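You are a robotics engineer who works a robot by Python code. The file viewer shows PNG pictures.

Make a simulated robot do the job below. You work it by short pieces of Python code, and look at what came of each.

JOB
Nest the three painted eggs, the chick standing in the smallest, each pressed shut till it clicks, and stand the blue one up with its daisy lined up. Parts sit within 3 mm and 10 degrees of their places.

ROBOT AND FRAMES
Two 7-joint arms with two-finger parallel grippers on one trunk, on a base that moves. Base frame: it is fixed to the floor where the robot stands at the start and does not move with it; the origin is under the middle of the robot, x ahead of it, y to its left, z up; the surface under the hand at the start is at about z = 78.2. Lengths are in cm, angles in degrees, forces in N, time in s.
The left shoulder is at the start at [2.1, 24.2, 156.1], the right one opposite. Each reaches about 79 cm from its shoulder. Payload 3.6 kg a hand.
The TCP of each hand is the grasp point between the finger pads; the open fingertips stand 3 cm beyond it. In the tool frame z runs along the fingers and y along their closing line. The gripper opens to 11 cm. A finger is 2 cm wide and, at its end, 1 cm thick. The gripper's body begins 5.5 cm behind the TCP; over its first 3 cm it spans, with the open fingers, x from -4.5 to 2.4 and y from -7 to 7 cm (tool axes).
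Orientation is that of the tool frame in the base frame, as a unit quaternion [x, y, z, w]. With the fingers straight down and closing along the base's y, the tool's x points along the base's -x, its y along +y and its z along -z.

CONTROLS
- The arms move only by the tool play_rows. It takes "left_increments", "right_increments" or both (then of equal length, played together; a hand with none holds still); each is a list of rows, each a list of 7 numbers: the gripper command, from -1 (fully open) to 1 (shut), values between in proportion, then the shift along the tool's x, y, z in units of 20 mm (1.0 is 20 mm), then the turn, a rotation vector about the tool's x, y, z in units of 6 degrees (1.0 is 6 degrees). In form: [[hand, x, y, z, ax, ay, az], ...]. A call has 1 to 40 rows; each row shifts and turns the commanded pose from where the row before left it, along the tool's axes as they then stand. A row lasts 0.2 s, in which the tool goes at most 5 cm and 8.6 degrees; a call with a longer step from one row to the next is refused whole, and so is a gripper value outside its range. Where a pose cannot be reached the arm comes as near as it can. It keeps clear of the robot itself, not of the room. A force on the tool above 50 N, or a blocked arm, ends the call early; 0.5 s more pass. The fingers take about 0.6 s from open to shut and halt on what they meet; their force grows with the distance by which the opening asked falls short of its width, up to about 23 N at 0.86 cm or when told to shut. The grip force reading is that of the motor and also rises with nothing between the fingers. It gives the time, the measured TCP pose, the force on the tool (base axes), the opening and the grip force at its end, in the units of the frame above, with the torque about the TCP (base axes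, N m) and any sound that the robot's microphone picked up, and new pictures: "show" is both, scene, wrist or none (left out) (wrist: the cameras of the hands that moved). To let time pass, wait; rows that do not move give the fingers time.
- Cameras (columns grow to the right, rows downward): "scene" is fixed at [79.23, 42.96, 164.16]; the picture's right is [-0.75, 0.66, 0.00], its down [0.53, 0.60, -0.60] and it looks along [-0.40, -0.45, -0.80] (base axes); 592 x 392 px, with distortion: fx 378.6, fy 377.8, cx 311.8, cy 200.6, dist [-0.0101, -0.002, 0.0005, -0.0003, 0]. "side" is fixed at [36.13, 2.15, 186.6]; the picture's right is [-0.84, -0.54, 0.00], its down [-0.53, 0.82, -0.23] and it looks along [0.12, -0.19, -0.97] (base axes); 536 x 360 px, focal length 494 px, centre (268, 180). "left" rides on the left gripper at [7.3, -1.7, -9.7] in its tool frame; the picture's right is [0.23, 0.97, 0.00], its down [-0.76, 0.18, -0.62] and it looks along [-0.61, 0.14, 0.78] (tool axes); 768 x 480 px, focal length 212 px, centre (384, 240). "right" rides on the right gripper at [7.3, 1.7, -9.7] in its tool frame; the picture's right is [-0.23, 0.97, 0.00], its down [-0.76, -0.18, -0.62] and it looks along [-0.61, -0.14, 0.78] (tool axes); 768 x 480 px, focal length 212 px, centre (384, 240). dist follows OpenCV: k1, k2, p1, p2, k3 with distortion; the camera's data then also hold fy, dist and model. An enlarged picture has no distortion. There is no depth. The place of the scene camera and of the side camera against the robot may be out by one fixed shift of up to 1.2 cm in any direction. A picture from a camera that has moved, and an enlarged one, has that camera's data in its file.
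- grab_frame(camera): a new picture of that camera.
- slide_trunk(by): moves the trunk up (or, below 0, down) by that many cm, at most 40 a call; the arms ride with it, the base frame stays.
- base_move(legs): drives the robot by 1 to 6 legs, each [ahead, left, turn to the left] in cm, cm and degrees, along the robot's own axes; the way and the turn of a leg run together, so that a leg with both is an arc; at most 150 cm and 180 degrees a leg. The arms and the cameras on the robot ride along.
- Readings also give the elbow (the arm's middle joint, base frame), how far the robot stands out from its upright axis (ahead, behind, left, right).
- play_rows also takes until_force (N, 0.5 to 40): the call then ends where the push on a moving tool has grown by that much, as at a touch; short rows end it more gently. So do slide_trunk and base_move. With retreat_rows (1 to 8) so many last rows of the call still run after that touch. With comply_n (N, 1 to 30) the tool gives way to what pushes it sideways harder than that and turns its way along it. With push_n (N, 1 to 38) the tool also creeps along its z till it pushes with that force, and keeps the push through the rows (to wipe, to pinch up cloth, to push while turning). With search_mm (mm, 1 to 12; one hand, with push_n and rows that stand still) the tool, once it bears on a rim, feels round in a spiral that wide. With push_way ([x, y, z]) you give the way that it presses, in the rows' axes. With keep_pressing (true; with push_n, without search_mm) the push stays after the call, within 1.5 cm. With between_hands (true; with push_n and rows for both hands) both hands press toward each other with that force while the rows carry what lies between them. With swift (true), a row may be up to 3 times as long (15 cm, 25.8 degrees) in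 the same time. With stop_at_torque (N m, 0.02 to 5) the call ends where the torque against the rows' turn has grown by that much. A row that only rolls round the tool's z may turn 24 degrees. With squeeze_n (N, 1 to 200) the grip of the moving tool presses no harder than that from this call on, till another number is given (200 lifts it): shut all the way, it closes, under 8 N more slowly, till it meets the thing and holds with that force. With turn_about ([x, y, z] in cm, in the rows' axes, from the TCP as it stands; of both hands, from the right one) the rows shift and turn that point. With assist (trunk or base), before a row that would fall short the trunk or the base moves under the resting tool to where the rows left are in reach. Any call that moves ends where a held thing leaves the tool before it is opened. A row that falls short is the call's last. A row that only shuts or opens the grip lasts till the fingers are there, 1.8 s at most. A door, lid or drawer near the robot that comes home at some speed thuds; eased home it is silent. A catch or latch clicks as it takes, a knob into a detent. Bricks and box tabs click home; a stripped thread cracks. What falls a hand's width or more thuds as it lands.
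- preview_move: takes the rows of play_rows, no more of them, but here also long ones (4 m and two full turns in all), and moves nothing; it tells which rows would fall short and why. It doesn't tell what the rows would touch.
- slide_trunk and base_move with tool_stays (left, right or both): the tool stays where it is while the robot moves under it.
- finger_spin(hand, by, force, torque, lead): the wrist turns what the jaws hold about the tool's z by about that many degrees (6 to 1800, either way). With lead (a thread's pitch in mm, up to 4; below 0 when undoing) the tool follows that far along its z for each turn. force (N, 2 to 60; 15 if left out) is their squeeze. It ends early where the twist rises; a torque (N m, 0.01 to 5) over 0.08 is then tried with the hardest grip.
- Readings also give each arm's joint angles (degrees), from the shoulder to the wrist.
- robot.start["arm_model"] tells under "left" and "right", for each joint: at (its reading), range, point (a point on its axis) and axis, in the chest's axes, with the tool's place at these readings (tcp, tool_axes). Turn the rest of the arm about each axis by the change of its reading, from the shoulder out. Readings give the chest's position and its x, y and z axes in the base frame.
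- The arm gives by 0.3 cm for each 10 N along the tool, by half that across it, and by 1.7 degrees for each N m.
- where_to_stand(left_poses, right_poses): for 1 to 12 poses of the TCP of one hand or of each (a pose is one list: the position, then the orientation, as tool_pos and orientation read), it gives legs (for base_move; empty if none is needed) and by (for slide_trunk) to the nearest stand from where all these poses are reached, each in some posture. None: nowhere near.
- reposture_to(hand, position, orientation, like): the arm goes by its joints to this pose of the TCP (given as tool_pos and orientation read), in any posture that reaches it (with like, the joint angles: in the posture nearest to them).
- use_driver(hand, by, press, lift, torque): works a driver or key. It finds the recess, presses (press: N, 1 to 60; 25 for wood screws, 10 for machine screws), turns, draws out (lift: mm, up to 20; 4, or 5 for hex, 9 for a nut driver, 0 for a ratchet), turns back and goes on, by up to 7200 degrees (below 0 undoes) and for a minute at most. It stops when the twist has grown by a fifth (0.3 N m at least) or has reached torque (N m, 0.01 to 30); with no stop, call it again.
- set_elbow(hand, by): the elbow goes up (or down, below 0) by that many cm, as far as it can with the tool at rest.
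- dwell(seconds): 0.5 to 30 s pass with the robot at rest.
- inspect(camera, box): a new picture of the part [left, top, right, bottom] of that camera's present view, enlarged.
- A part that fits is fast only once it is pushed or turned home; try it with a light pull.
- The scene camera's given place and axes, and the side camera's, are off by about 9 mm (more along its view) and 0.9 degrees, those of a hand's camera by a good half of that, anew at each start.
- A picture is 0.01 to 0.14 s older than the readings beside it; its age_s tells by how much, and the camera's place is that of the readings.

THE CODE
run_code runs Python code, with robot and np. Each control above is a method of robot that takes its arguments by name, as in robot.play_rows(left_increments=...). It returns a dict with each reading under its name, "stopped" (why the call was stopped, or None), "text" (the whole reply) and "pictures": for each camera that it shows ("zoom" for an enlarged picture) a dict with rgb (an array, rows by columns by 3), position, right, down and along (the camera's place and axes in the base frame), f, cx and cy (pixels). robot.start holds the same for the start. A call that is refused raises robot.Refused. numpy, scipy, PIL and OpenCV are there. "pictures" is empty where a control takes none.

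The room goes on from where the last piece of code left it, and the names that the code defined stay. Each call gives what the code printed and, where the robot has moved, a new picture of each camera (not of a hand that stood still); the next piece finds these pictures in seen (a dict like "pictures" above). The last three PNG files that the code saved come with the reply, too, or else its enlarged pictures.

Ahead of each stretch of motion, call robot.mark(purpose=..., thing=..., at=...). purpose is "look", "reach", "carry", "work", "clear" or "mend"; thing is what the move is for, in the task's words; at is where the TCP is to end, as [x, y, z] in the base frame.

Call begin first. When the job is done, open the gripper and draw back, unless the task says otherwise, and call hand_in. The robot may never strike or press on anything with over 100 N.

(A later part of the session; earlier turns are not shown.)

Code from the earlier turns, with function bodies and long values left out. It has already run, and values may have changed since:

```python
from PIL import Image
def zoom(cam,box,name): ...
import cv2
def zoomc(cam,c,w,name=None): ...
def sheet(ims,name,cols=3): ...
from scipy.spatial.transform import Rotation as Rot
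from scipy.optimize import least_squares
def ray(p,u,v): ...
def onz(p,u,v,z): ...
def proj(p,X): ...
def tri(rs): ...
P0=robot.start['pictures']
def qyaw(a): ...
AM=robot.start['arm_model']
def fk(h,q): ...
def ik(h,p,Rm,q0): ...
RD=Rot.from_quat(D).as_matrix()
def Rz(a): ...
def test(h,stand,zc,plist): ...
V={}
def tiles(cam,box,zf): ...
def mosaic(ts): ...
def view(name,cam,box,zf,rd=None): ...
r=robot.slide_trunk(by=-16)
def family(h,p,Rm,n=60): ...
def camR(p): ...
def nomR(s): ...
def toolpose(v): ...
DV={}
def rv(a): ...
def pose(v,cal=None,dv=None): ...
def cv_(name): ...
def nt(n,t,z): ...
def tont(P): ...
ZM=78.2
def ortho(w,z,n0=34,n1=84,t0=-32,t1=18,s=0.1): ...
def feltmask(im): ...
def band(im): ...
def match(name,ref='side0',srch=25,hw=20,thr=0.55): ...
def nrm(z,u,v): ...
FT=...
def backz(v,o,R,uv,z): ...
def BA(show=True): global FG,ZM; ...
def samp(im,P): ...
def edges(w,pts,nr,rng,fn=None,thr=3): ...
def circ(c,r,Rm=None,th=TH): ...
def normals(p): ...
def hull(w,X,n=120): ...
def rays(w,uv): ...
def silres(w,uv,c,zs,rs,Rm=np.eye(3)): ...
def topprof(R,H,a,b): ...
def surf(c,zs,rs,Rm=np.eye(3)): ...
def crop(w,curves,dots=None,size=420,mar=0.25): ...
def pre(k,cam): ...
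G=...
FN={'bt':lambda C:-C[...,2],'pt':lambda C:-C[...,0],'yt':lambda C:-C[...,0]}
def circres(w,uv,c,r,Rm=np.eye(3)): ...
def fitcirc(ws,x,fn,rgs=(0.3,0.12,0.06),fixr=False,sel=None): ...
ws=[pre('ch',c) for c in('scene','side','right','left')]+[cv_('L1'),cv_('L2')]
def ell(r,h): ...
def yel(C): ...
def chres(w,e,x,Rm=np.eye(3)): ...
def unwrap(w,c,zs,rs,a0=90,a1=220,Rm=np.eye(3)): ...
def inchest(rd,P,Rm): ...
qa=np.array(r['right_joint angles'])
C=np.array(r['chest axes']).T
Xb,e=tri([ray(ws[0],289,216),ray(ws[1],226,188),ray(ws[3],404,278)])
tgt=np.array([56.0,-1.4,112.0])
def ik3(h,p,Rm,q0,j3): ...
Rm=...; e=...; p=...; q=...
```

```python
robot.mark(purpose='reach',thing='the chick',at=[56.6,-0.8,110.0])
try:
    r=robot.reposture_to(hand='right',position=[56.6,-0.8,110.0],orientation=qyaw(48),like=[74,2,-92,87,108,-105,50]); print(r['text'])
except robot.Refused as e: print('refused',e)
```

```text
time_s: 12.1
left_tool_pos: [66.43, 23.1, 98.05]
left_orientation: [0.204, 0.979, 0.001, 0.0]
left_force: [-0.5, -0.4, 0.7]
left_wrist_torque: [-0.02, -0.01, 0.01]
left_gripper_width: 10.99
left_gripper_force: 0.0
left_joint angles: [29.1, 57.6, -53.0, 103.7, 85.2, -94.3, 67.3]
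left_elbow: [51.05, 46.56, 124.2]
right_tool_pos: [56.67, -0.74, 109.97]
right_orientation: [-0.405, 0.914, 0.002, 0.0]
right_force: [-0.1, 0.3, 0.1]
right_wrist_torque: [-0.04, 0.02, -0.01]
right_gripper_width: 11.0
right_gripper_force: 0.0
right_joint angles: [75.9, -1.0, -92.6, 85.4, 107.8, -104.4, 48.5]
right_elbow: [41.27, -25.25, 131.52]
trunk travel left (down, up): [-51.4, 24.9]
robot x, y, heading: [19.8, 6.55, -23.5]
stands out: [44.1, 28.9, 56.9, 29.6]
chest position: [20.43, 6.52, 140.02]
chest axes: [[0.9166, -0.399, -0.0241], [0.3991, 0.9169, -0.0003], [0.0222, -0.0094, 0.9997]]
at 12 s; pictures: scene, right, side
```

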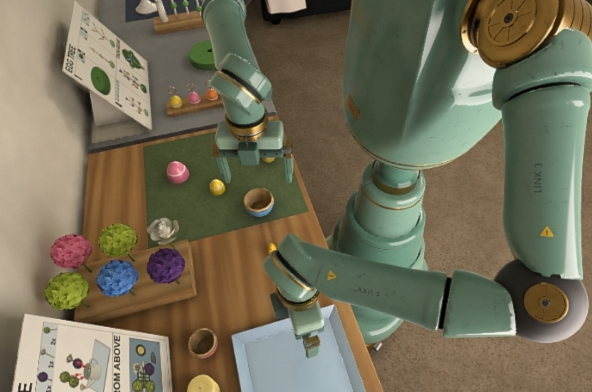

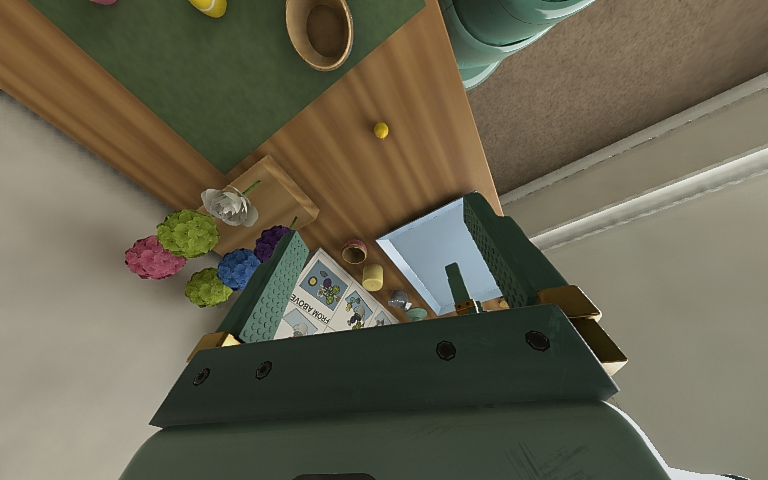

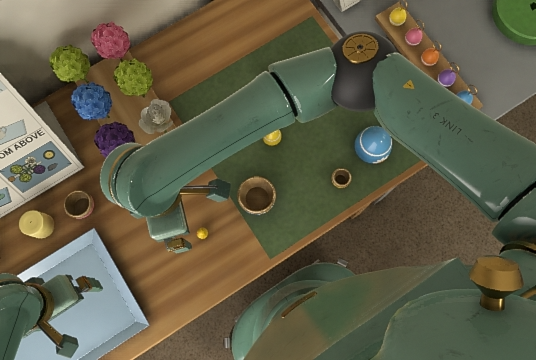

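```python
view('R3','right',[40,0,430,190],4,r); match('R3',srch=10); BA(False)
robot.mark(purpose='reach',thing='the chick',at=[56.6,-0.8,90.0])
r=robot.slide_trunk(by=-20,tool_stays='left'); print(r['text'])
view('R4','right',[0,0,440,240],3,r); match('R4',srch=10); BA()
Image.fromarray(V['R4']['rgb']).save('a.png')
```

```text
R3 79 0.94
scene [ 1.43 -0.09 -0.25 -0.41 -0.26 -0.17] [0.11 0.07 0.15 0.03 0.04 0.04]
side [ 0.11 -0.04 -0.91  0.37 -0.61 -0.08] [0.12 0.1  0.13 0.05 0.06 0.04]
left [-0.61  0.46  0.5   0.22 -0.23 -0.38] [0.05 0.02 0.13 0.04 0.05 0.05]
right [ 0.53  0.63  0.97  0.04 -0.22  0.86] [0.06 0.02 0.12 0.04 0.04 0.05]
z 78.09 0.14 fg [-0.04  0.04 -0.05] [0.01 0.04 0.1 ]
time_s: 15.6
left_tool_pos: [66.27, 23.11, 97.99]
left_orientation: [0.204, 0.979, 0.001, 0.001]
left_force: [0.6, -0.1, 0.0]
left_wrist_torque: [0.05, 0.0, -0.02]
left_gripper_width: 10.99
left_gripper_force: 0.0
left_joint angles: [54.0, 74.5, -46.5, 129.3, 123.1, -120.1, 91.0]
left_elbow: [55.49, 49.64, 113.72]
right_tool_pos: [56.65, -0.76, 89.91]
right_orientation: [-0.405, 0.914, 0.003, 0.0]
right_force: [-0.4, -0.5, -0.3]
right_wrist_torque: [-0.02, -0.01, -0.01]
right_gripper_width: 11.0
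right_gripper_force: 0.0
right_joint angles: [91.1, -1.7, -102.8, 93.9, 110.2, -93.0, 53.5]
right_elbow: [45.67, -27.31, 115.43]
trunk travel left (down, up): [-31.4, 44.9]
robot x, y, heading: [19.8, 6.55, -23.5]
stands out: [44.6, 28.9, 61.0, 29.7]
chest position: [23.93, 4.74, 119.94]
chest axes: [[0.9082, -0.3954, -0.1369], [0.3991, 0.9169, -0.0002], [0.1257, -0.0545, 0.9906]]
R4 38 0.9
scene0 208 0.012 
R0 213 0.016 [0.02 0.01 0.02 0.05 0.03 0.04]
L0 122 0.012 [ 0.    0.01 -0.02 -0.01  0.05  0.03]
R1 205 0.015 [-0.02  0.04 -0.01  0.03 -0.01 -0.03]
L1 128 0.011 [ 0.02 -0.   -0.01 -0.01 -0.03  0.02]
R2 186 0.014 [ 0.02 -0.03  0.01 -0.03 -0.02  0.04]
L2 62 0.011 [-0.01 -0.    0.01 -0.02 -0.   -0.02]
R3 79 0.013 [-0.02  0.02  0.02 -0.02  0.    0.01]
R4 38 0.016 [-0.02 -0.03 -0.01 -0.   -0.04 -0.11]
right 1 -1 11 [0.8 0.7]; right -1 -1 11 [-0.6 -0. ]; right 1 1 11 [-0.3 -0.6]; left 1 -1 11 [ 0.3 -0.7]; left -1 -1 11 [-0.2 -0. ]; left 1 1 11 [-0.3  0.2]; left -1 1 11 [0.2 0.7]; 
scene [ 1.41 -0.09 -0.2  -0.4  -0.27 -0.17] [0.11 0.07 0.14 0.03 0.04 0.04]
side [ 0.06 -0.04 -0.89  0.37 -0.63 -0.07] [0.12 0.1  0.13 0.05 0.06 0.04]
left [-0.59  0.45  0.47  0.21 -0.23 -0.38] [0.05 0.02 0.12 0.04 0.05 0.05]
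right [ 0.56  0.64  0.95  0.06 -0.24  0.88] [0.05 0.02 0.12 0.04 0.04 0.05]
z 78.13 0.13 fg [-0.04  0.06 -0.05] [0.01 0.04 0.1 ]
at 16 s; pictures: scene, right, side, a.png
```

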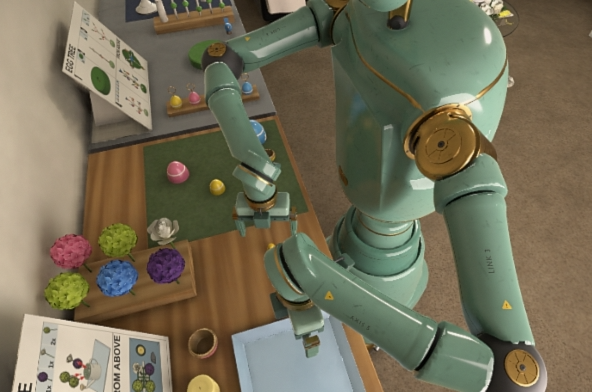

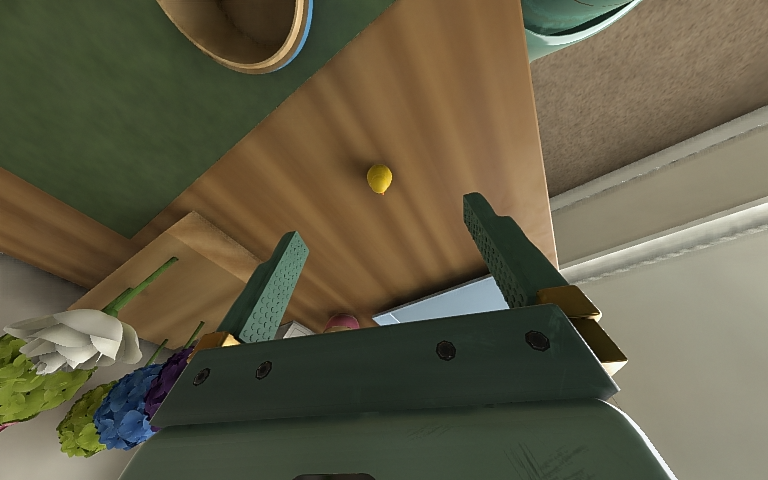

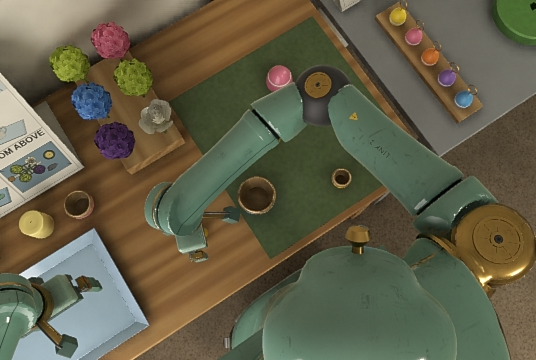

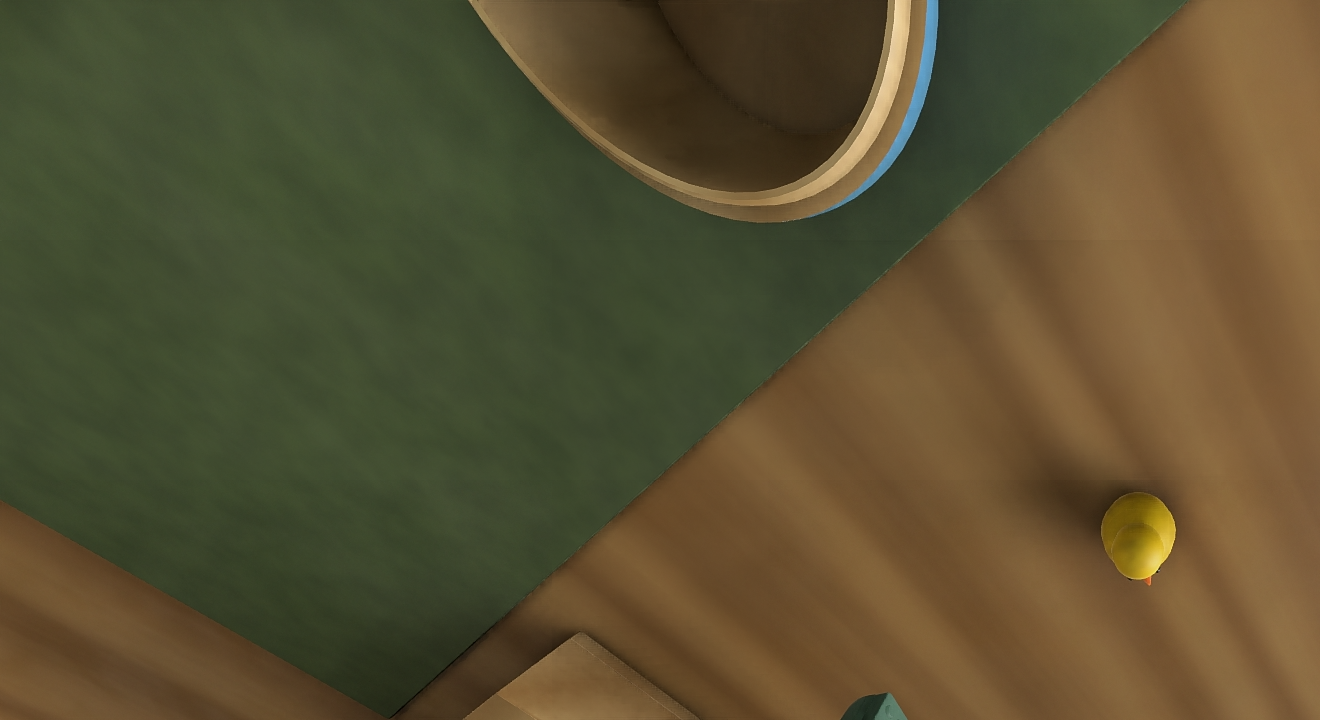

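```python
CMD={'right':[np.array([56.62,-0.79,89.95]),Rz(47.8)@RD],'left':[np.array([66.33,23.11,98.0]),Rz(-23.5)@RD]}
GR={'right':-1.0,'left':-1.0}
def gw(w): return float(np.clip(1-2*w/11,-1,1))
def plan(h,P,yaw=None,via=(),n=None,g=None,gspan=(0,0.7),Rm=None,v=3.2,rspan=(0,1),blend=3.0):
    p0,R0=CMD[h]; pts=[p0]+[np.array(a,float) for a in via]+[np.array(P,float)]
    R1=Rm if Rm is not None else (R0 if yaw is None else Rz(yaw)@RD)
    path=[pts[0]]
    for i in range(1,len(pts)-1):
        a,b,c=pts[i-1],pts[i],pts[i+1]; la,lc=np.linalg.norm(a-b),np.linalg.norm(c-b)
        A=b+(a-b)/la*min(blend,la*0.5); Cc=b+(c-b)/lc*min(blend,lc*0.5)
        path+=[(1-s)**2*A+2*s*(1-s)*b+s*s*Cc for s in np.linspace(0,1,12)]
    path=np.array(path+[pts[-1]]); L=np.r_[0,np.cumsum(np.linalg.norm(np.diff(path,axis=0),axis=1)+1e-9)]
    w=Rot.from_matrix(R0.T@R1).as_rotvec(degrees=True)
    if n is None: n=int(max(np.ceil(L[-1]*1.35/v)+1,np.ceil(np.linalg.norm(w)*1.4/8/(rspan[1]-rspan[0])),2))
    u=(np.arange(n)+0.5)/n; sp=np.minimum(1,np.minimum(u,1-u)/0.25); S=np.cumsum(sp)/sp.sum()
    g0=GR[h]; g1=g0 if g is None else g; rows=[]; p,R=p0,R0
    for i,s in enumerate(S):
        q=np.array([np.interp(s*L[-1],L,path[:,k]) for k in range(3)]); Rn=R0@rv(w*np.clip((s-rspan[0])/(rspan[1]-rspan[0]),0,1))
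        gg=g0+(g1-g0)*np.clip(((i+1)/n-gspan[0])/(gspan[1]-gspan[0]),0,1)
        rows.append([float(gg),*(R.T@(q-p)/2).tolist(),*(Rot.from_matrix(R.T@Rn).as_rotvec(degrees=True)/6).tolist()]); p,R=q,Rn
    return rows
def brief(r,hs):
    for l in r['text'].split('\n'):
        if any(l.startswith(o+'_') for o in('left','right') if o not in hs) or l.startswith(('trunk t','robot x','stands','chest ax')): continue
        print(l)
def play(right=None,left=None,**kw):
    global r
    a={}
    if right is not None: a['right_increments']=right
    if left is not None: a['left_increments']=left
    r=robot.play_rows(**a,**kw)
    hs=[h for h,x in(('right',right),('left',left)) if x is not None]
    for h in hs:
        p,R=CMD[h]
        for row in a[h+'_increments']: p=p+R@np.array(row[1:4])*2; R=R@rv(np.array(row[4:])*6)
        CMD[h]=[p,R]; GR[h]=row[0]
        print(h,'cmd',p.round(2),'err',(np.array(r[h+'_tool_pos'])-p).round(2),(Rot.from_quat(r[h+'_orientation'])*Rot.from_matrix(R).inv()).as_rotvec(degrees=True).round(2))
    print('stopped:',r['stopped']); brief(r,hs); return r
def hv(cam,box,zf):
    m=mosaic(tiles(cam,box,zf)); m['cam']=cam; m['rd']=r; return cv_(m)
def fv(cam,P,wid=90):
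    u=proj(cv_(dict(P0[cam],cam=cam)),P); z=zoomc(cam,u,wid); z['cam']=cam; return cv_(z)
def fitch(ws,x,rgs=(0.3,0.12,0.06),free=(0,1,2)):
    x=x.copy()
    def mv(d):
        dd=np.zeros(3); dd[list(free)]=d; y=x.copy(); y[:3]+=dd; y[5:8]+=dd; return y
    for rg in rgs:
        E=[]
        for w in ws:
            es=[]
            for c,pr in ((x[:3],ell(x[3],x[4])),(x[5:8],ell(x[8],x[8]))):
                h=hull(w,surf(c,*pr),60); n=normals(h); m=chres(w,h,x)>-0.02
                es.append(edges(w,h[m],n[m],max(2,rg*w['f']/((c-w['position'])@w['along'])),yel))
            E.append(np.concatenate(es))
        s=least_squares(lambda d:np.concatenate([chres(w,e,mv(d)) for w,e in zip(ws,E)]),np.zeros(len(free)),loss='soft_l1',f_scale=0.015); x=mv(s.x)
    return x,[crop(w,[hull(w,surf(x[:3],*ell(x[3],x[4]))),hull(w,surf(x[5:8],*ell(x[8],x[8])))],e,500,0.6) for w,e in zip(ws,E)]
w=hv('right',[330,140,430,215],6)
x,ims=fitch([w],G['ch']+[0,0,.02,0,0,0,0,.02,0],free=(0,1)); print(x.round(2))
tp=toolpose(w); print(tp[0])
P=np.r_[x[5:7]+(CMD['right'][0]-tp[0])[:2],83.17]; print(P)
robot.mark(purpose='reach',thing='the chick',at=P.tolist())
play(right=plan('right',P,g=gw(3.4),n=6,gspan=(0,0.6)))
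w=hv('right',[320,160,445,290],6); Image.fromarray(w['rgb']).save('a.png')
```

```text
[56.61 -0.82 78.97  1.19  1.38 56.62 -0.82 80.5   0.79]
[56.28899626 -0.79811752 89.45131277]
[56.95475322 -0.81338436 83.17      ]
right cmd [56.95 -0.81 83.17] err [-0.   -0.1  -0.06] [-0.26  0.01  0.1 ]
stopped: None
time_s: 17.2
right_tool_pos: [56.95, -0.91, 83.11]
right_orientation: [-0.406, 0.914, -0.002, -0.001]
right_force: [0.0, -0.8, 0.3]
right_wrist_torque: [-0.03, 0.0, 0.02]
right_gripper_width: 3.4
right_gripper_force: 0.1
right_joint angles: [82.7, -3.2, -106.5, 87.0, 100.8, -88.4, 49.1]
right_elbow: [45.15, -25.75, 110.84]
right joints allow a turn about the tool's z of: [140.0, -220.0]
chest position: [23.93, 4.74, 119.96]
at 17 s; pictures: scene, right, side, a.png
```

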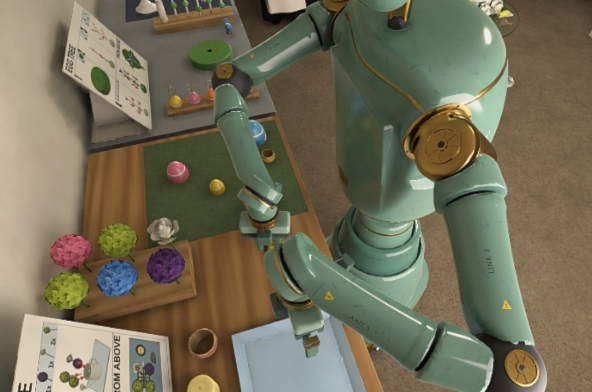

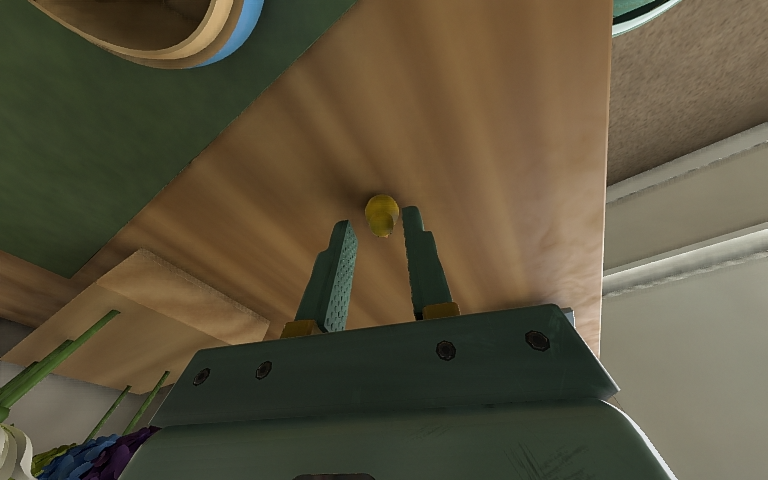

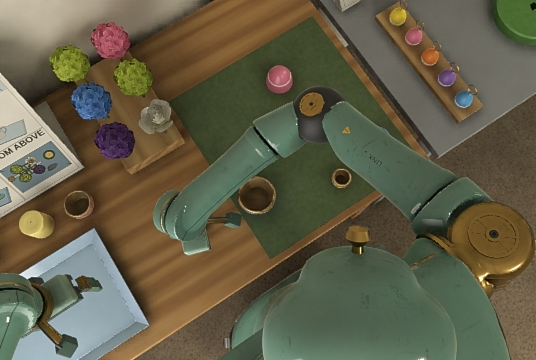

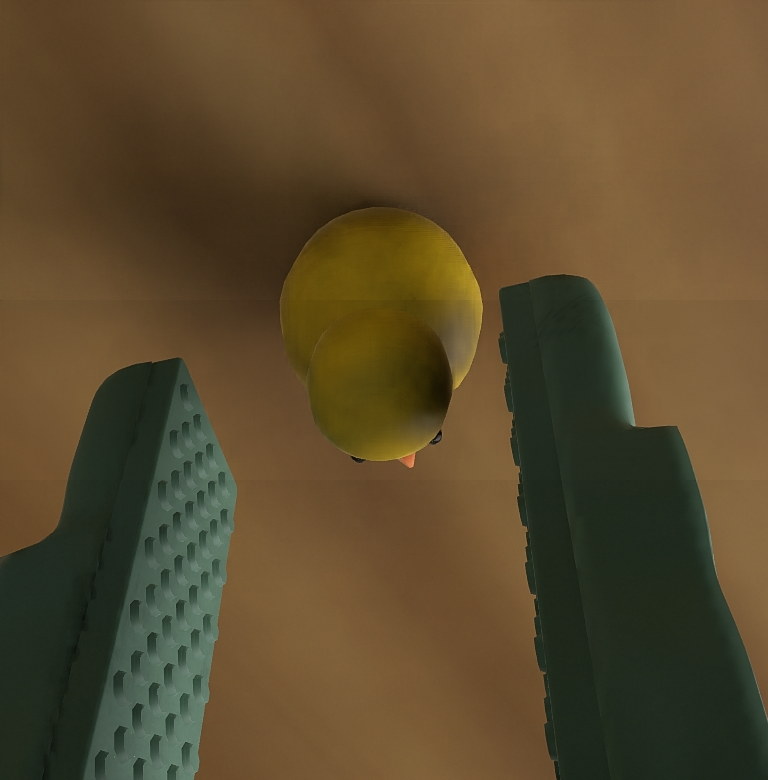

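```python
def hv(cam,box,zf):
    m=mosaic(tiles(cam,box,zf)); m['cam']=cam; m['rd']=r; w=cv_(m); w['tp'],w['tR']=toolpose(m); w['raw']=m; return w
FT+=[('right',1,-1,3.4,nrm(w,181.5,358)),('right',-1,-1,3.4,nrm(w,237.5,490)),('right',1,1,3.4,nrm(w,499.5,288))]
BA()
w=hv('right',[320,180,445,255],6)
x,ims=fitch([w],x,free=(0,1)); print(x.round(2),w['tp'],w['tR'].T@(x[5:8]-w['tp']))
x2,_=fitch([w],x); print(x2.round(2),w['tR'].T@(x2[5:8]-w['tp']))
sheet(ims,'a.png')
```

```text
scene0 208 0.012 
R0 213 0.016 [0.02 0.01 0.02 0.05 0.03 0.04]
L0 122 0.012 [ 0.    0.01 -0.03 -0.01  0.05  0.03]
R1 205 0.015 [-0.02  0.03 -0.01  0.03 -0.01 -0.03]
L1 128 0.011 [ 0.02 -0.01 -0.01 -0.01 -0.03  0.02]
R2 186 0.014 [ 0.01 -0.04  0.01 -0.03 -0.02  0.04]
L2 62 0.011 [-0.01 -0.01  0.01 -0.02 -0.   -0.02]
R3 79 0.013 [-0.02  0.03  0.02 -0.02  0.    0.01]
R4 38 0.016 [-0.02 -0.02 -0.01 -0.   -0.04 -0.11]
right 1 -1 11 [0.9 0.8]; right -1 -1 11 [-0.4  0.3]; right 1 1 11 [ 0.  -0.5]; left 1 -1 11 [ 0.3 -0.8]; left -1 -1 11 [-0.1  0.1]; left 1 1 11 [-0.2  0.1]; left -1 1 11 [0.1 0.8]; right 1 -1 3.4 [-0.  -0.5]; right -1 -1 3.4 [-0.3 -0.7]; right 1 1 3.4 [-0.3  0.5]; 
scene [ 1.39 -0.1  -0.18 -0.4  -0.26 -0.17] [0.09 0.06 0.13 0.03 0.04 0.04]
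side [ 0.04 -0.05 -0.87  0.38 -0.64 -0.08] [0.11 0.1  0.12 0.05 0.06 0.04]
left [-0.57  0.45  0.44  0.21 -0.23 -0.38] [0.02 0.02 0.1  0.04 0.05 0.05]
right [ 0.59  0.65  0.92  0.06 -0.25  0.89] [0.03 0.02 0.1  0.04 0.04 0.05]
z 78.16 0.11 fg [-0.04  0.08 -0.05] [0.01 0.01 0.1 ]
[56.55 -0.95 78.97  1.19  1.38 56.57 -0.95 80.5   0.79] [56.96787516 -0.94330539 83.09106641] [0.26687337 0.30263774 2.58993236]
[56.59 -0.92 78.9   1.19  1.38 56.6  -0.93 80.43  0.79] [0.22323413 0.29153939 2.65819131]
at 17 s; pictures: a.png
```

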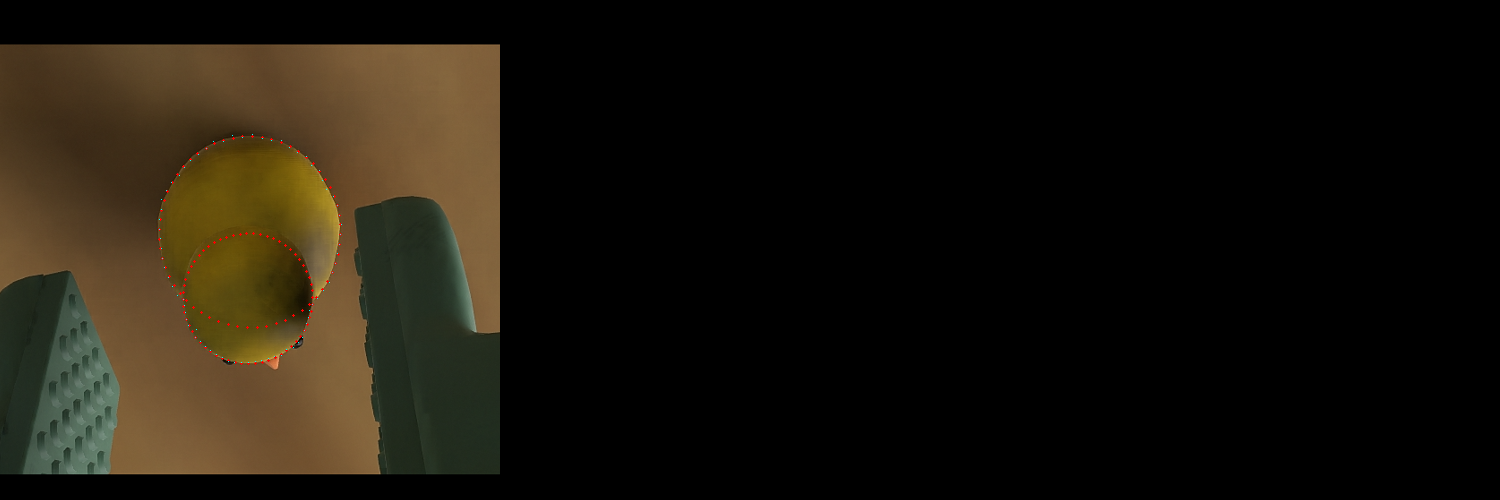

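```python
P=CMD['right'][0]+CMD['right'][1]@[0.24,0.30,0]
robot.mark(purpose='reach',thing='the chick',at=P.tolist())
play(right=[[gw(3.4),0.12,0.15,0,0,0,0],[1,0,0,0,0,0,0]],squeeze_n=6)
w=hv('right',[320,180,445,255],6)
x,ims=fitch([w],x2); print(x.round(2),w['tp'],w['tR'].T@(x[5:8]-w['tp']))
sheet(ims+[w['rgb']],'a.png',2)
```

```text
right cmd [56.57 -0.79 83.17] err [-0.   -0.03  0.07] [-0.2   0.16  0.1 ]
stopped: None
time_s: 19.3
right_tool_pos: [56.57, -0.82, 83.24]
right_orientation: [-0.406, 0.914, -0.001, -0.002]
right_force: [0.3, -0.1, -0.1]
right_wrist_torque: [0.01, 0.01, 0.0]
right_gripper_width: 1.45
right_gripper_force: 3.6
right_joint angles: [82.7, -3.0, -106.7, 87.8, 100.8, -88.4, 49.6]
right_elbow: [45.08, -26.05, 110.67]
right joints allow a turn about the tool's z of: [140.0, -220.0]
chest position: [23.92, 4.74, 119.96]
[56.67 -0.89 78.88  1.19  1.38 56.68 -0.89 80.41  0.79] [56.63014439 -0.86265908 83.18264548] [-0.02270385 -0.05861124  2.7677354 ]
at 19 s; pictures: scene, right, side, a.png
```

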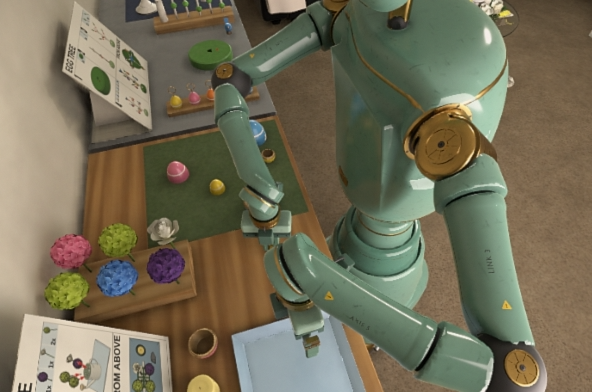

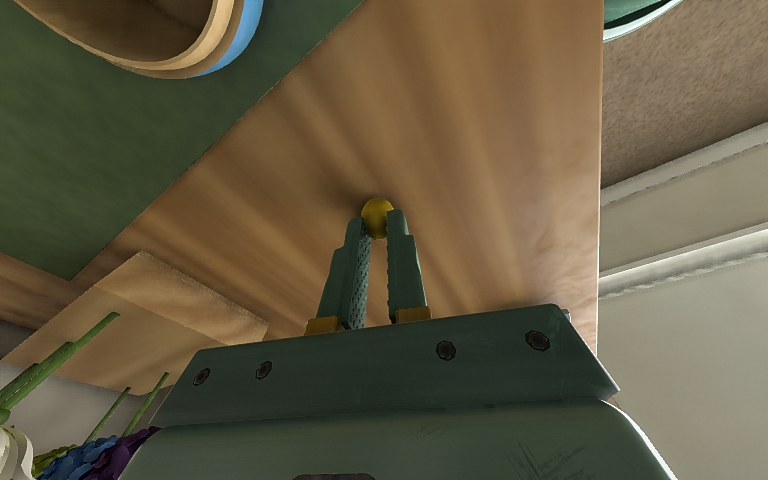

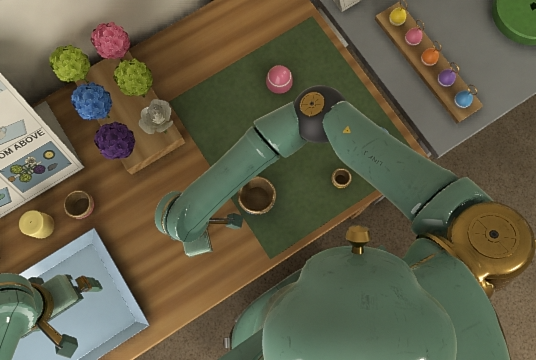

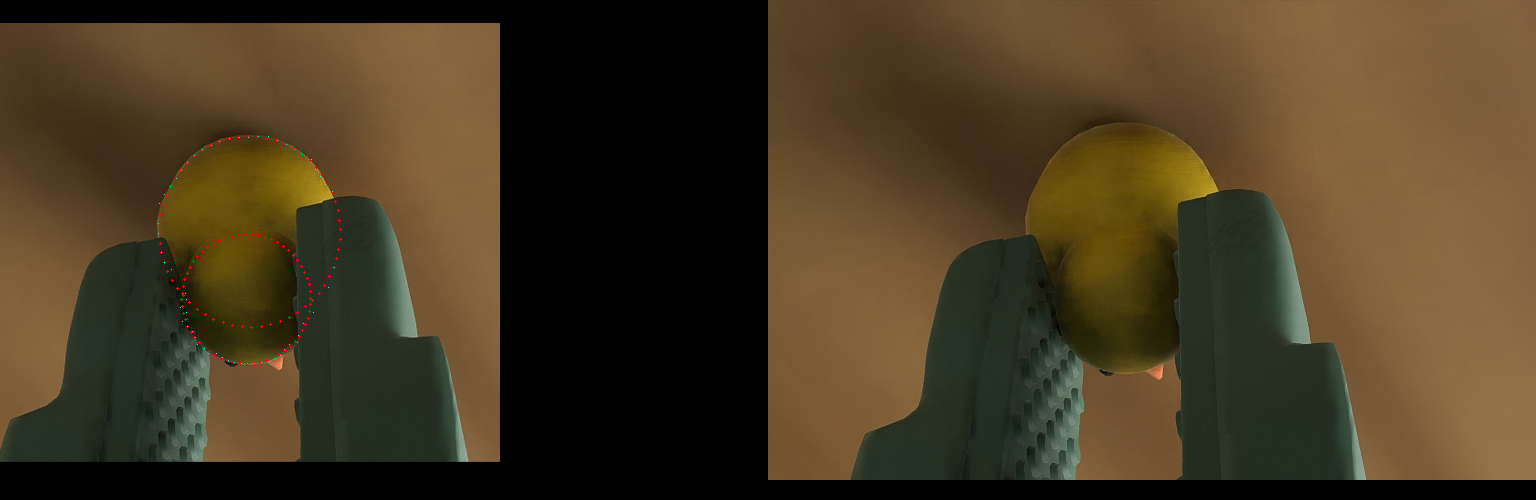

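```python
p0=CMD['right'][0]; P=np.r_[G['yb'][:2],87.2]
rows=plan('right',P,yaw=-15,via=[np.r_[p0[:2],90.5],np.r_[P[:2],90.5]],rspan=(0.1,0.92),v=3.0)
print(len(rows),robot.preview_move(right_increments=rows)['text'])
robot.mark(purpose='carry',thing='the chick',at=np.r_[G['yb'][:2],84.0].tolist())
play(right=rows)
w=hv('right',[315,150,440,260],6); Image.fromarray(w['rgb']).save('a.png')
```

```text
20 every row is in reach
right cmd [ 37.46 -27.24  87.2 ] err [ 0.32 -0.28  0.15] [ 0.23 -0.03  0.07]
stopped: None
time_s: 23.8
right_tool_pos: [37.78, -27.52, 87.35]
right_orientation: [0.13, 0.992, 0.002, 0.0]
right_force: [0.1, 0.8, 0.3]
right_wrist_torque: [-0.01, 0.02, 0.01]
right_gripper_width: 1.41
right_gripper_force: 6.1
right_joint angles: [94.1, 61.1, -119.6, 138.2, 87.2, -83.1, 97.5]
right_elbow: [21.54, -49.03, 117.37]
right joints allow a turn about the tool's z of: [70.0, -270.0]
chest position: [23.93, 4.75, 120.04]
at 24 s; pictures: scene, right, side, a.png
```

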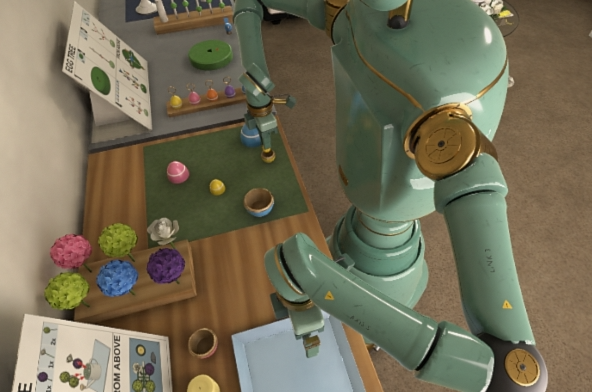

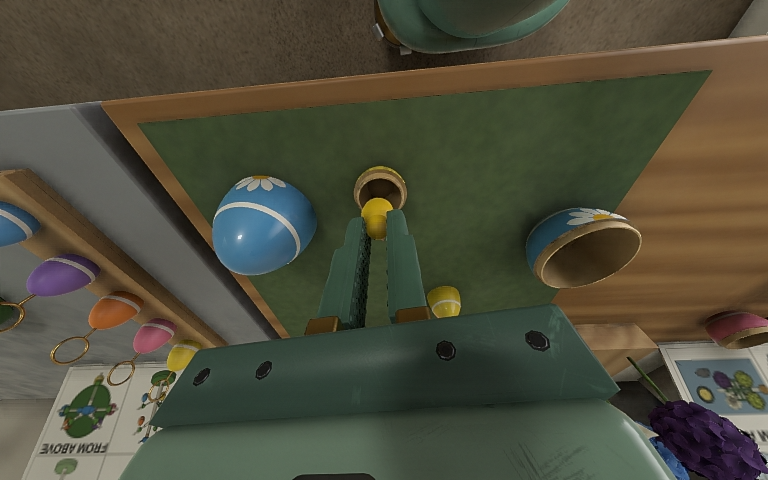

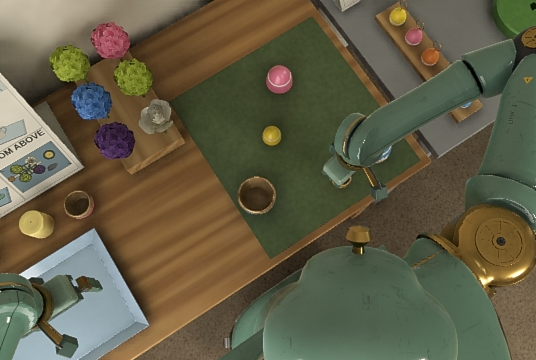

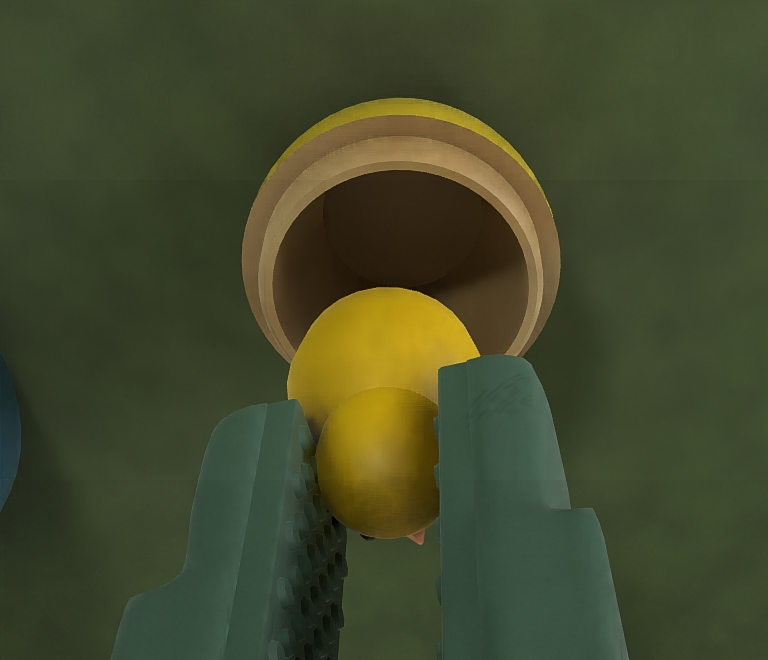

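```python
view('R5','right',[130,60,720,330],3,r); match('R5',srch=10); BA(False); print(DV['R5'].round(2))
def refit():
    for k in ('bt','pt','yt'):
        ws=[pre(k,c) for c in('scene','side','right')]+[cv_(n) for n in {'bt':['R1','R2','R5'],'pt':['L0','L1'],'yt':['L0','L1','R1','R2']}[k]]
        for rg in (0.2,0.1):
            E=[]
            for w in ws:
                c=np.r_[G[k][:2],ZM]; h=hull(w,surf(c,*topprof(*G[k][2:])))
                E.append(edges(w,h,normals(h),max(3,rg*w['f']/((c-w['position'])@w['along'])),FN[k]))
            s=least_squares(lambda x:np.concatenate([silres(w,e,np.r_[x[:2],ZM],*topprof(*x[2:])) for w,e in zip(ws,E)]),G[k],loss='soft_l1',f_scale=0.02); G[k]=s.x
        print(k,G[k].round(3),np.median(abs(s.fun)).round(3))
    for k in ('yb','bb','pb'):
        ws=[pre(k,c) for c in('scene','side','right')]+[cv_(n) for n in {'yb':['R1','R5'],'bb':['L1','R5','R3'],'pb':['L2','L1']}[k]]
        G[k],E,m=fitcirc(ws,G[k],lambda C:C[...,0],rgs=(0.15,0.08,0.05)); print(k,G[k].round(3),round(G[k][2]-ZM,3),round(m,3))
refit()
w=hv('right',[315,150,440,260],6)
c,E,m=fitcirc([w],G['yb'],lambda C:C[...,0],fixr=True); print('rim',c.round(2),m,w['tp'].round(2),'tool',(w['tR'].T@(c[:3]-w['tp'])).round(2))
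x=G['ch'].copy(); d=w['tp']+w['tR']@[0,0,2.72]-x[5:8]; x[:3]+=d; x[5:8]+=d
ws=fv('scene',x[:3],60)
x,ims=fitch([w,ws],x,rgs=(0.15,0.08,0.05)); print(x.round(2),w['tR'].T@(x[5:8]-w['tp']))
ims.append(crop(w,[proj(w,circ(c[:3],c[3])),proj(w,circ(c[:3]-[0,0,.5],2.155)),proj(w,circ(c[:3]-[0,0,.5],1.9)),proj(w,circ(c[:3]-[0,0,2.5],1.17))],E[0],700,0.1))
sheet(ims,'a.png')
```

```text
R5 73 0.89
scene [ 1.39 -0.11 -0.17 -0.4  -0.27 -0.16] [0.09 0.06 0.13 0.03 0.04 0.04]
side [ 0.04 -0.06 -0.87  0.38 -0.64 -0.06] [0.1  0.1  0.12 0.05 0.06 0.04]
left [-0.56  0.44  0.43  0.21 -0.23 -0.39] [0.02 0.02 0.1  0.04 0.05 0.05]
right [ 0.59  0.65  0.92  0.07 -0.25  0.88] [0.03 0.02 0.1  0.04 0.04 0.05]
z 78.17 0.11 fg [-0.03  0.08 -0.04] [0.01 0.01 0.1 ]
[-0.11  0.06 -0.05 -0.02  0.01 -0.01]
bt [ 35.317 -38.081   4.104   6.988  -0.01   -0.078] 0.008
pt [ 61.68  -40.158   3.102   5.404  -0.003  -0.088] 0.008
yt [ 55.847 -27.749   2.154   3.803   0.     -0.095] 0.002
yb [ 37.451 -27.244  80.975   1.682] 2.802 0.005
bb [ 50.799 -13.77   82.776   3.634] 4.603 0.006
pb [82.394  8.428 81.683  2.626] 3.51 0.008
rim [ 37.55 -27.29  81.04   1.68] 0.0011859997317077594 [ 37.74 -27.51  87.31] tool [0.24 0.14 6.27]
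[ 37.61 -27.47  83.22   1.19   1.38  37.62 -27.47  84.75   0.79] [0.13334226 0.00092317 2.55743014]
at 24 s; pictures: none, as the robot has not moved
```

View /workdir/runs/start0/a.png

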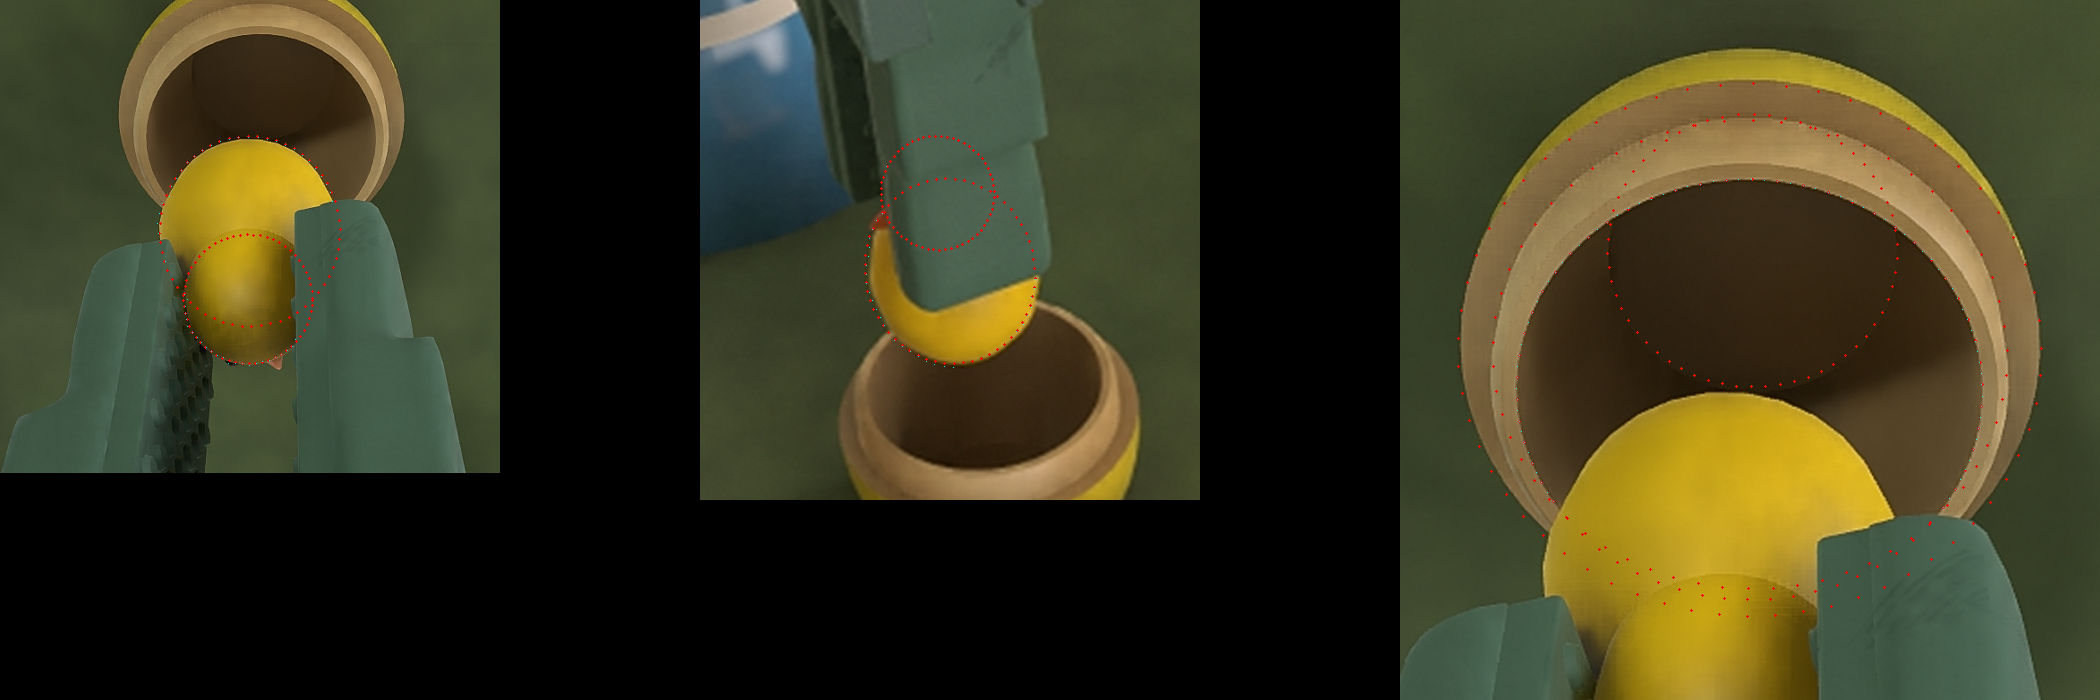

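```python
p0,R0=CMD['right']; P=p0+R0@[0.21,0.14,3.18]
robot.mark(purpose='carry',thing='the chick',at=[37.45,-27.24,84.05])
play(right=plan('right',P,via=[p0+R0@[0.21,0.14,0.7]],n=6),until_force=4)
def meas_rim(k,box=[315,150,440,290],zf=6,guess=None,rgs=(0.3,0.12,0.06)):
    w=hv('right',box,zf)
    c,E,m=fitcirc([w],G[k] if guess is None else guess,lambda C:C[...,0],fixr=True,rgs=rgs); print('rim',c.round(2),round(m,4),len(E[0]),'tcp',w['tp'].round(2),'tool',(w['tR'].T@(c[:3]-w['tp'])).round(2))
    return w,c,crop(w,[proj(w,circ(c[:3],c[3])),proj(w,circ(c[:3]-[0,0,.5],G[k[0]+'t'][2]))],E[0],700,0.15)
w,c,im=meas_rim('yb'); ws=fv('scene',G['yb'][:3],60)
sheet([im,ws['rgb']],'m1.png',2)
```

```text
right cmd [ 37.29 -27.05  84.02] err [-0.01 -0.03  0.12] [ 0.23 -0.03  0.07]
stopped: None
time_s: 25.6
right_tool_pos: [37.28, -27.08, 84.14]
right_orientation: [0.13, 0.992, 0.002, 0.0]
right_force: [0.1, 0.2, -0.6]
right_wrist_torque: [-0.02, -0.03, 0.0]
right_gripper_width: 1.41
right_gripper_force: 5.8
right_joint angles: [88.6, 59.2, -120.4, 135.1, 80.3, -79.9, 97.8]
right_elbow: [22.26, -48.82, 115.5]
right joints allow a turn about the tool's z of: [70.0, -270.0]
chest position: [23.93, 4.74, 120.04]
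rim [ 37.25 -26.93  81.4    1.68] 0.0254 65 tcp [ 37.35 -27.15  84.08] tool [0.15 0.18 2.68]
at 26 s; pictures: scene, right, side, m1.png
```

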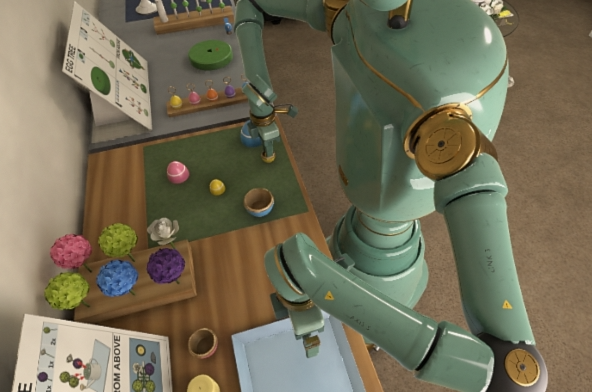

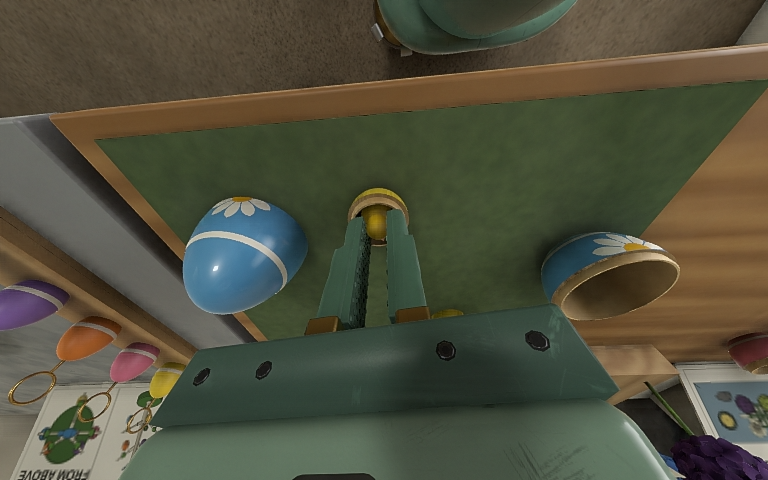

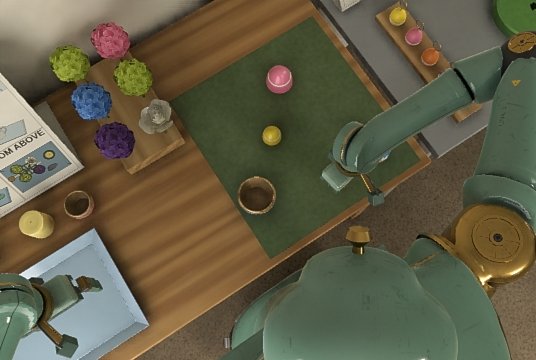

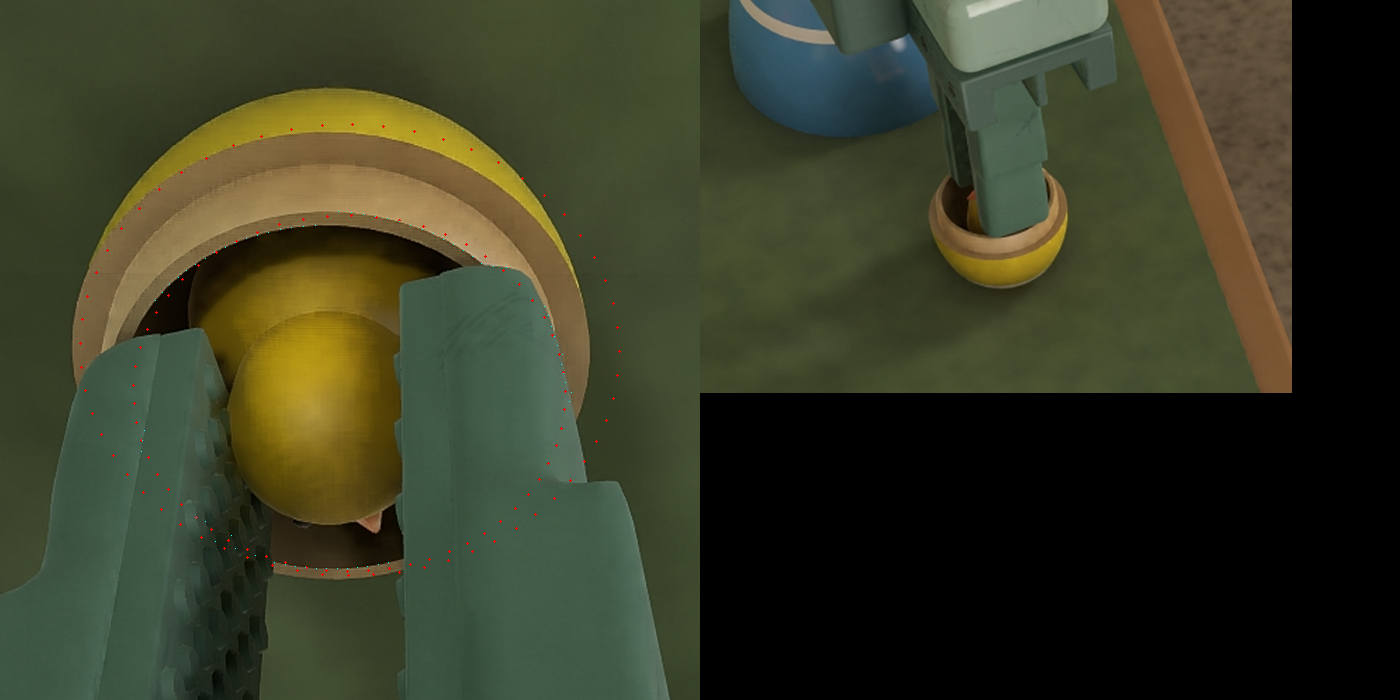

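```python
def fmask(w,wd,cam='right'):
    m=np.zeros(w['rgb'].shape[:2],np.uint8)
    for s in(-1,1):
        for (z0,z1,th) in ((3.0,0.6,1.08),(0.8,-5,1.9)):
            X=np.array([[a,s*(wd/2+b),c] for a in(-1.05,1.05) for b in(-0.03,th) for c in(z0,z1)])@w['tR'].T+w['tp']
            cv2.fillConvexPoly(m,cv2.convexHull(proj(w,X).astype(np.float32)).astype(np.int32),1)
    return cv2.dilate(m,np.ones((9,9),np.uint8))
_edges=edges
def edges(w,*a,**k):
    e=_edges(w,*a,**k)
    if 'mask' in w and len(e): e=e[w['mask'][e[:,1].astype(int),e[:,0].astype(int)]==0]
    return e
def hv(cam,box,zf):
    m=mosaic(tiles(cam,box,zf)); m['cam']=cam; m['rd']=r; w=cv_(m); w['tp'],w['tR']=toolpose(m); w['raw']=m; w['mask']=fmask(w,r[cam+'_gripper_width']); return w
def fitbot(ws,k,c,rgs=(0.2,0.1,0.05),hide=None,inner=True):
    c=np.array(c[:3],float); R=G[k[0]+'t'][2]; ri=G[k][3]
    cs=([(0,ri,lambda C:C[...,0]+C[...,2])] if inner else [])+[(-0.5,R,None)]
    for rg in rgs:
        E=[]
        for w in ws:
            for dz,rr,fn in cs:
                X=circ(c+[0,0,dz],rr); h=proj(w,X); n=normals(h); m=np.ones(len(h),bool)
                if dz<0: m&=circres(w,h,c,ri+0.12)>0.08
                if hide: m&=hide(w,h,X)
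                E.append((w,dz,rr,edges(w,h[m],n[m],max(2,rg*w['f']/((c-w['position'])@w['along'])),fn)))
        s=least_squares(lambda y:np.concatenate([circres(w,e,y+[0,0,dz],rr) for w,dz,rr,e in E]),c,loss='soft_l1',f_scale=0.01); c=s.x
    w=ws[0]
    print(k,'rim',c.round(2),np.median(abs(s.fun)).round(4),len(s.fun),*(('tcp',w['tp'].round(2),'tool',(w['tR'].T@(c-w['tp'])).round(3)) if 'tp' in w else ()))
    return c,[crop(w,[proj(w,circ(c,ri)),proj(w,circ(c-[0,0,.5],R))],np.concatenate([e[3] for e in E if e[0] is w]),600,0.15) for w in ws]
w=hv('right',[315,150,440,290],6)
c,ims=fitbot([w],'yb',G['yb']); sheet(ims,'m1.png',1)
```

```text
yb rim [ 37.39 -27.18  81.08] 0.0147 96 tcp [ 37.35 -27.15  84.08] tool [-0.043 -0.033  3.   ]
at 26 s; pictures: m1.png
```

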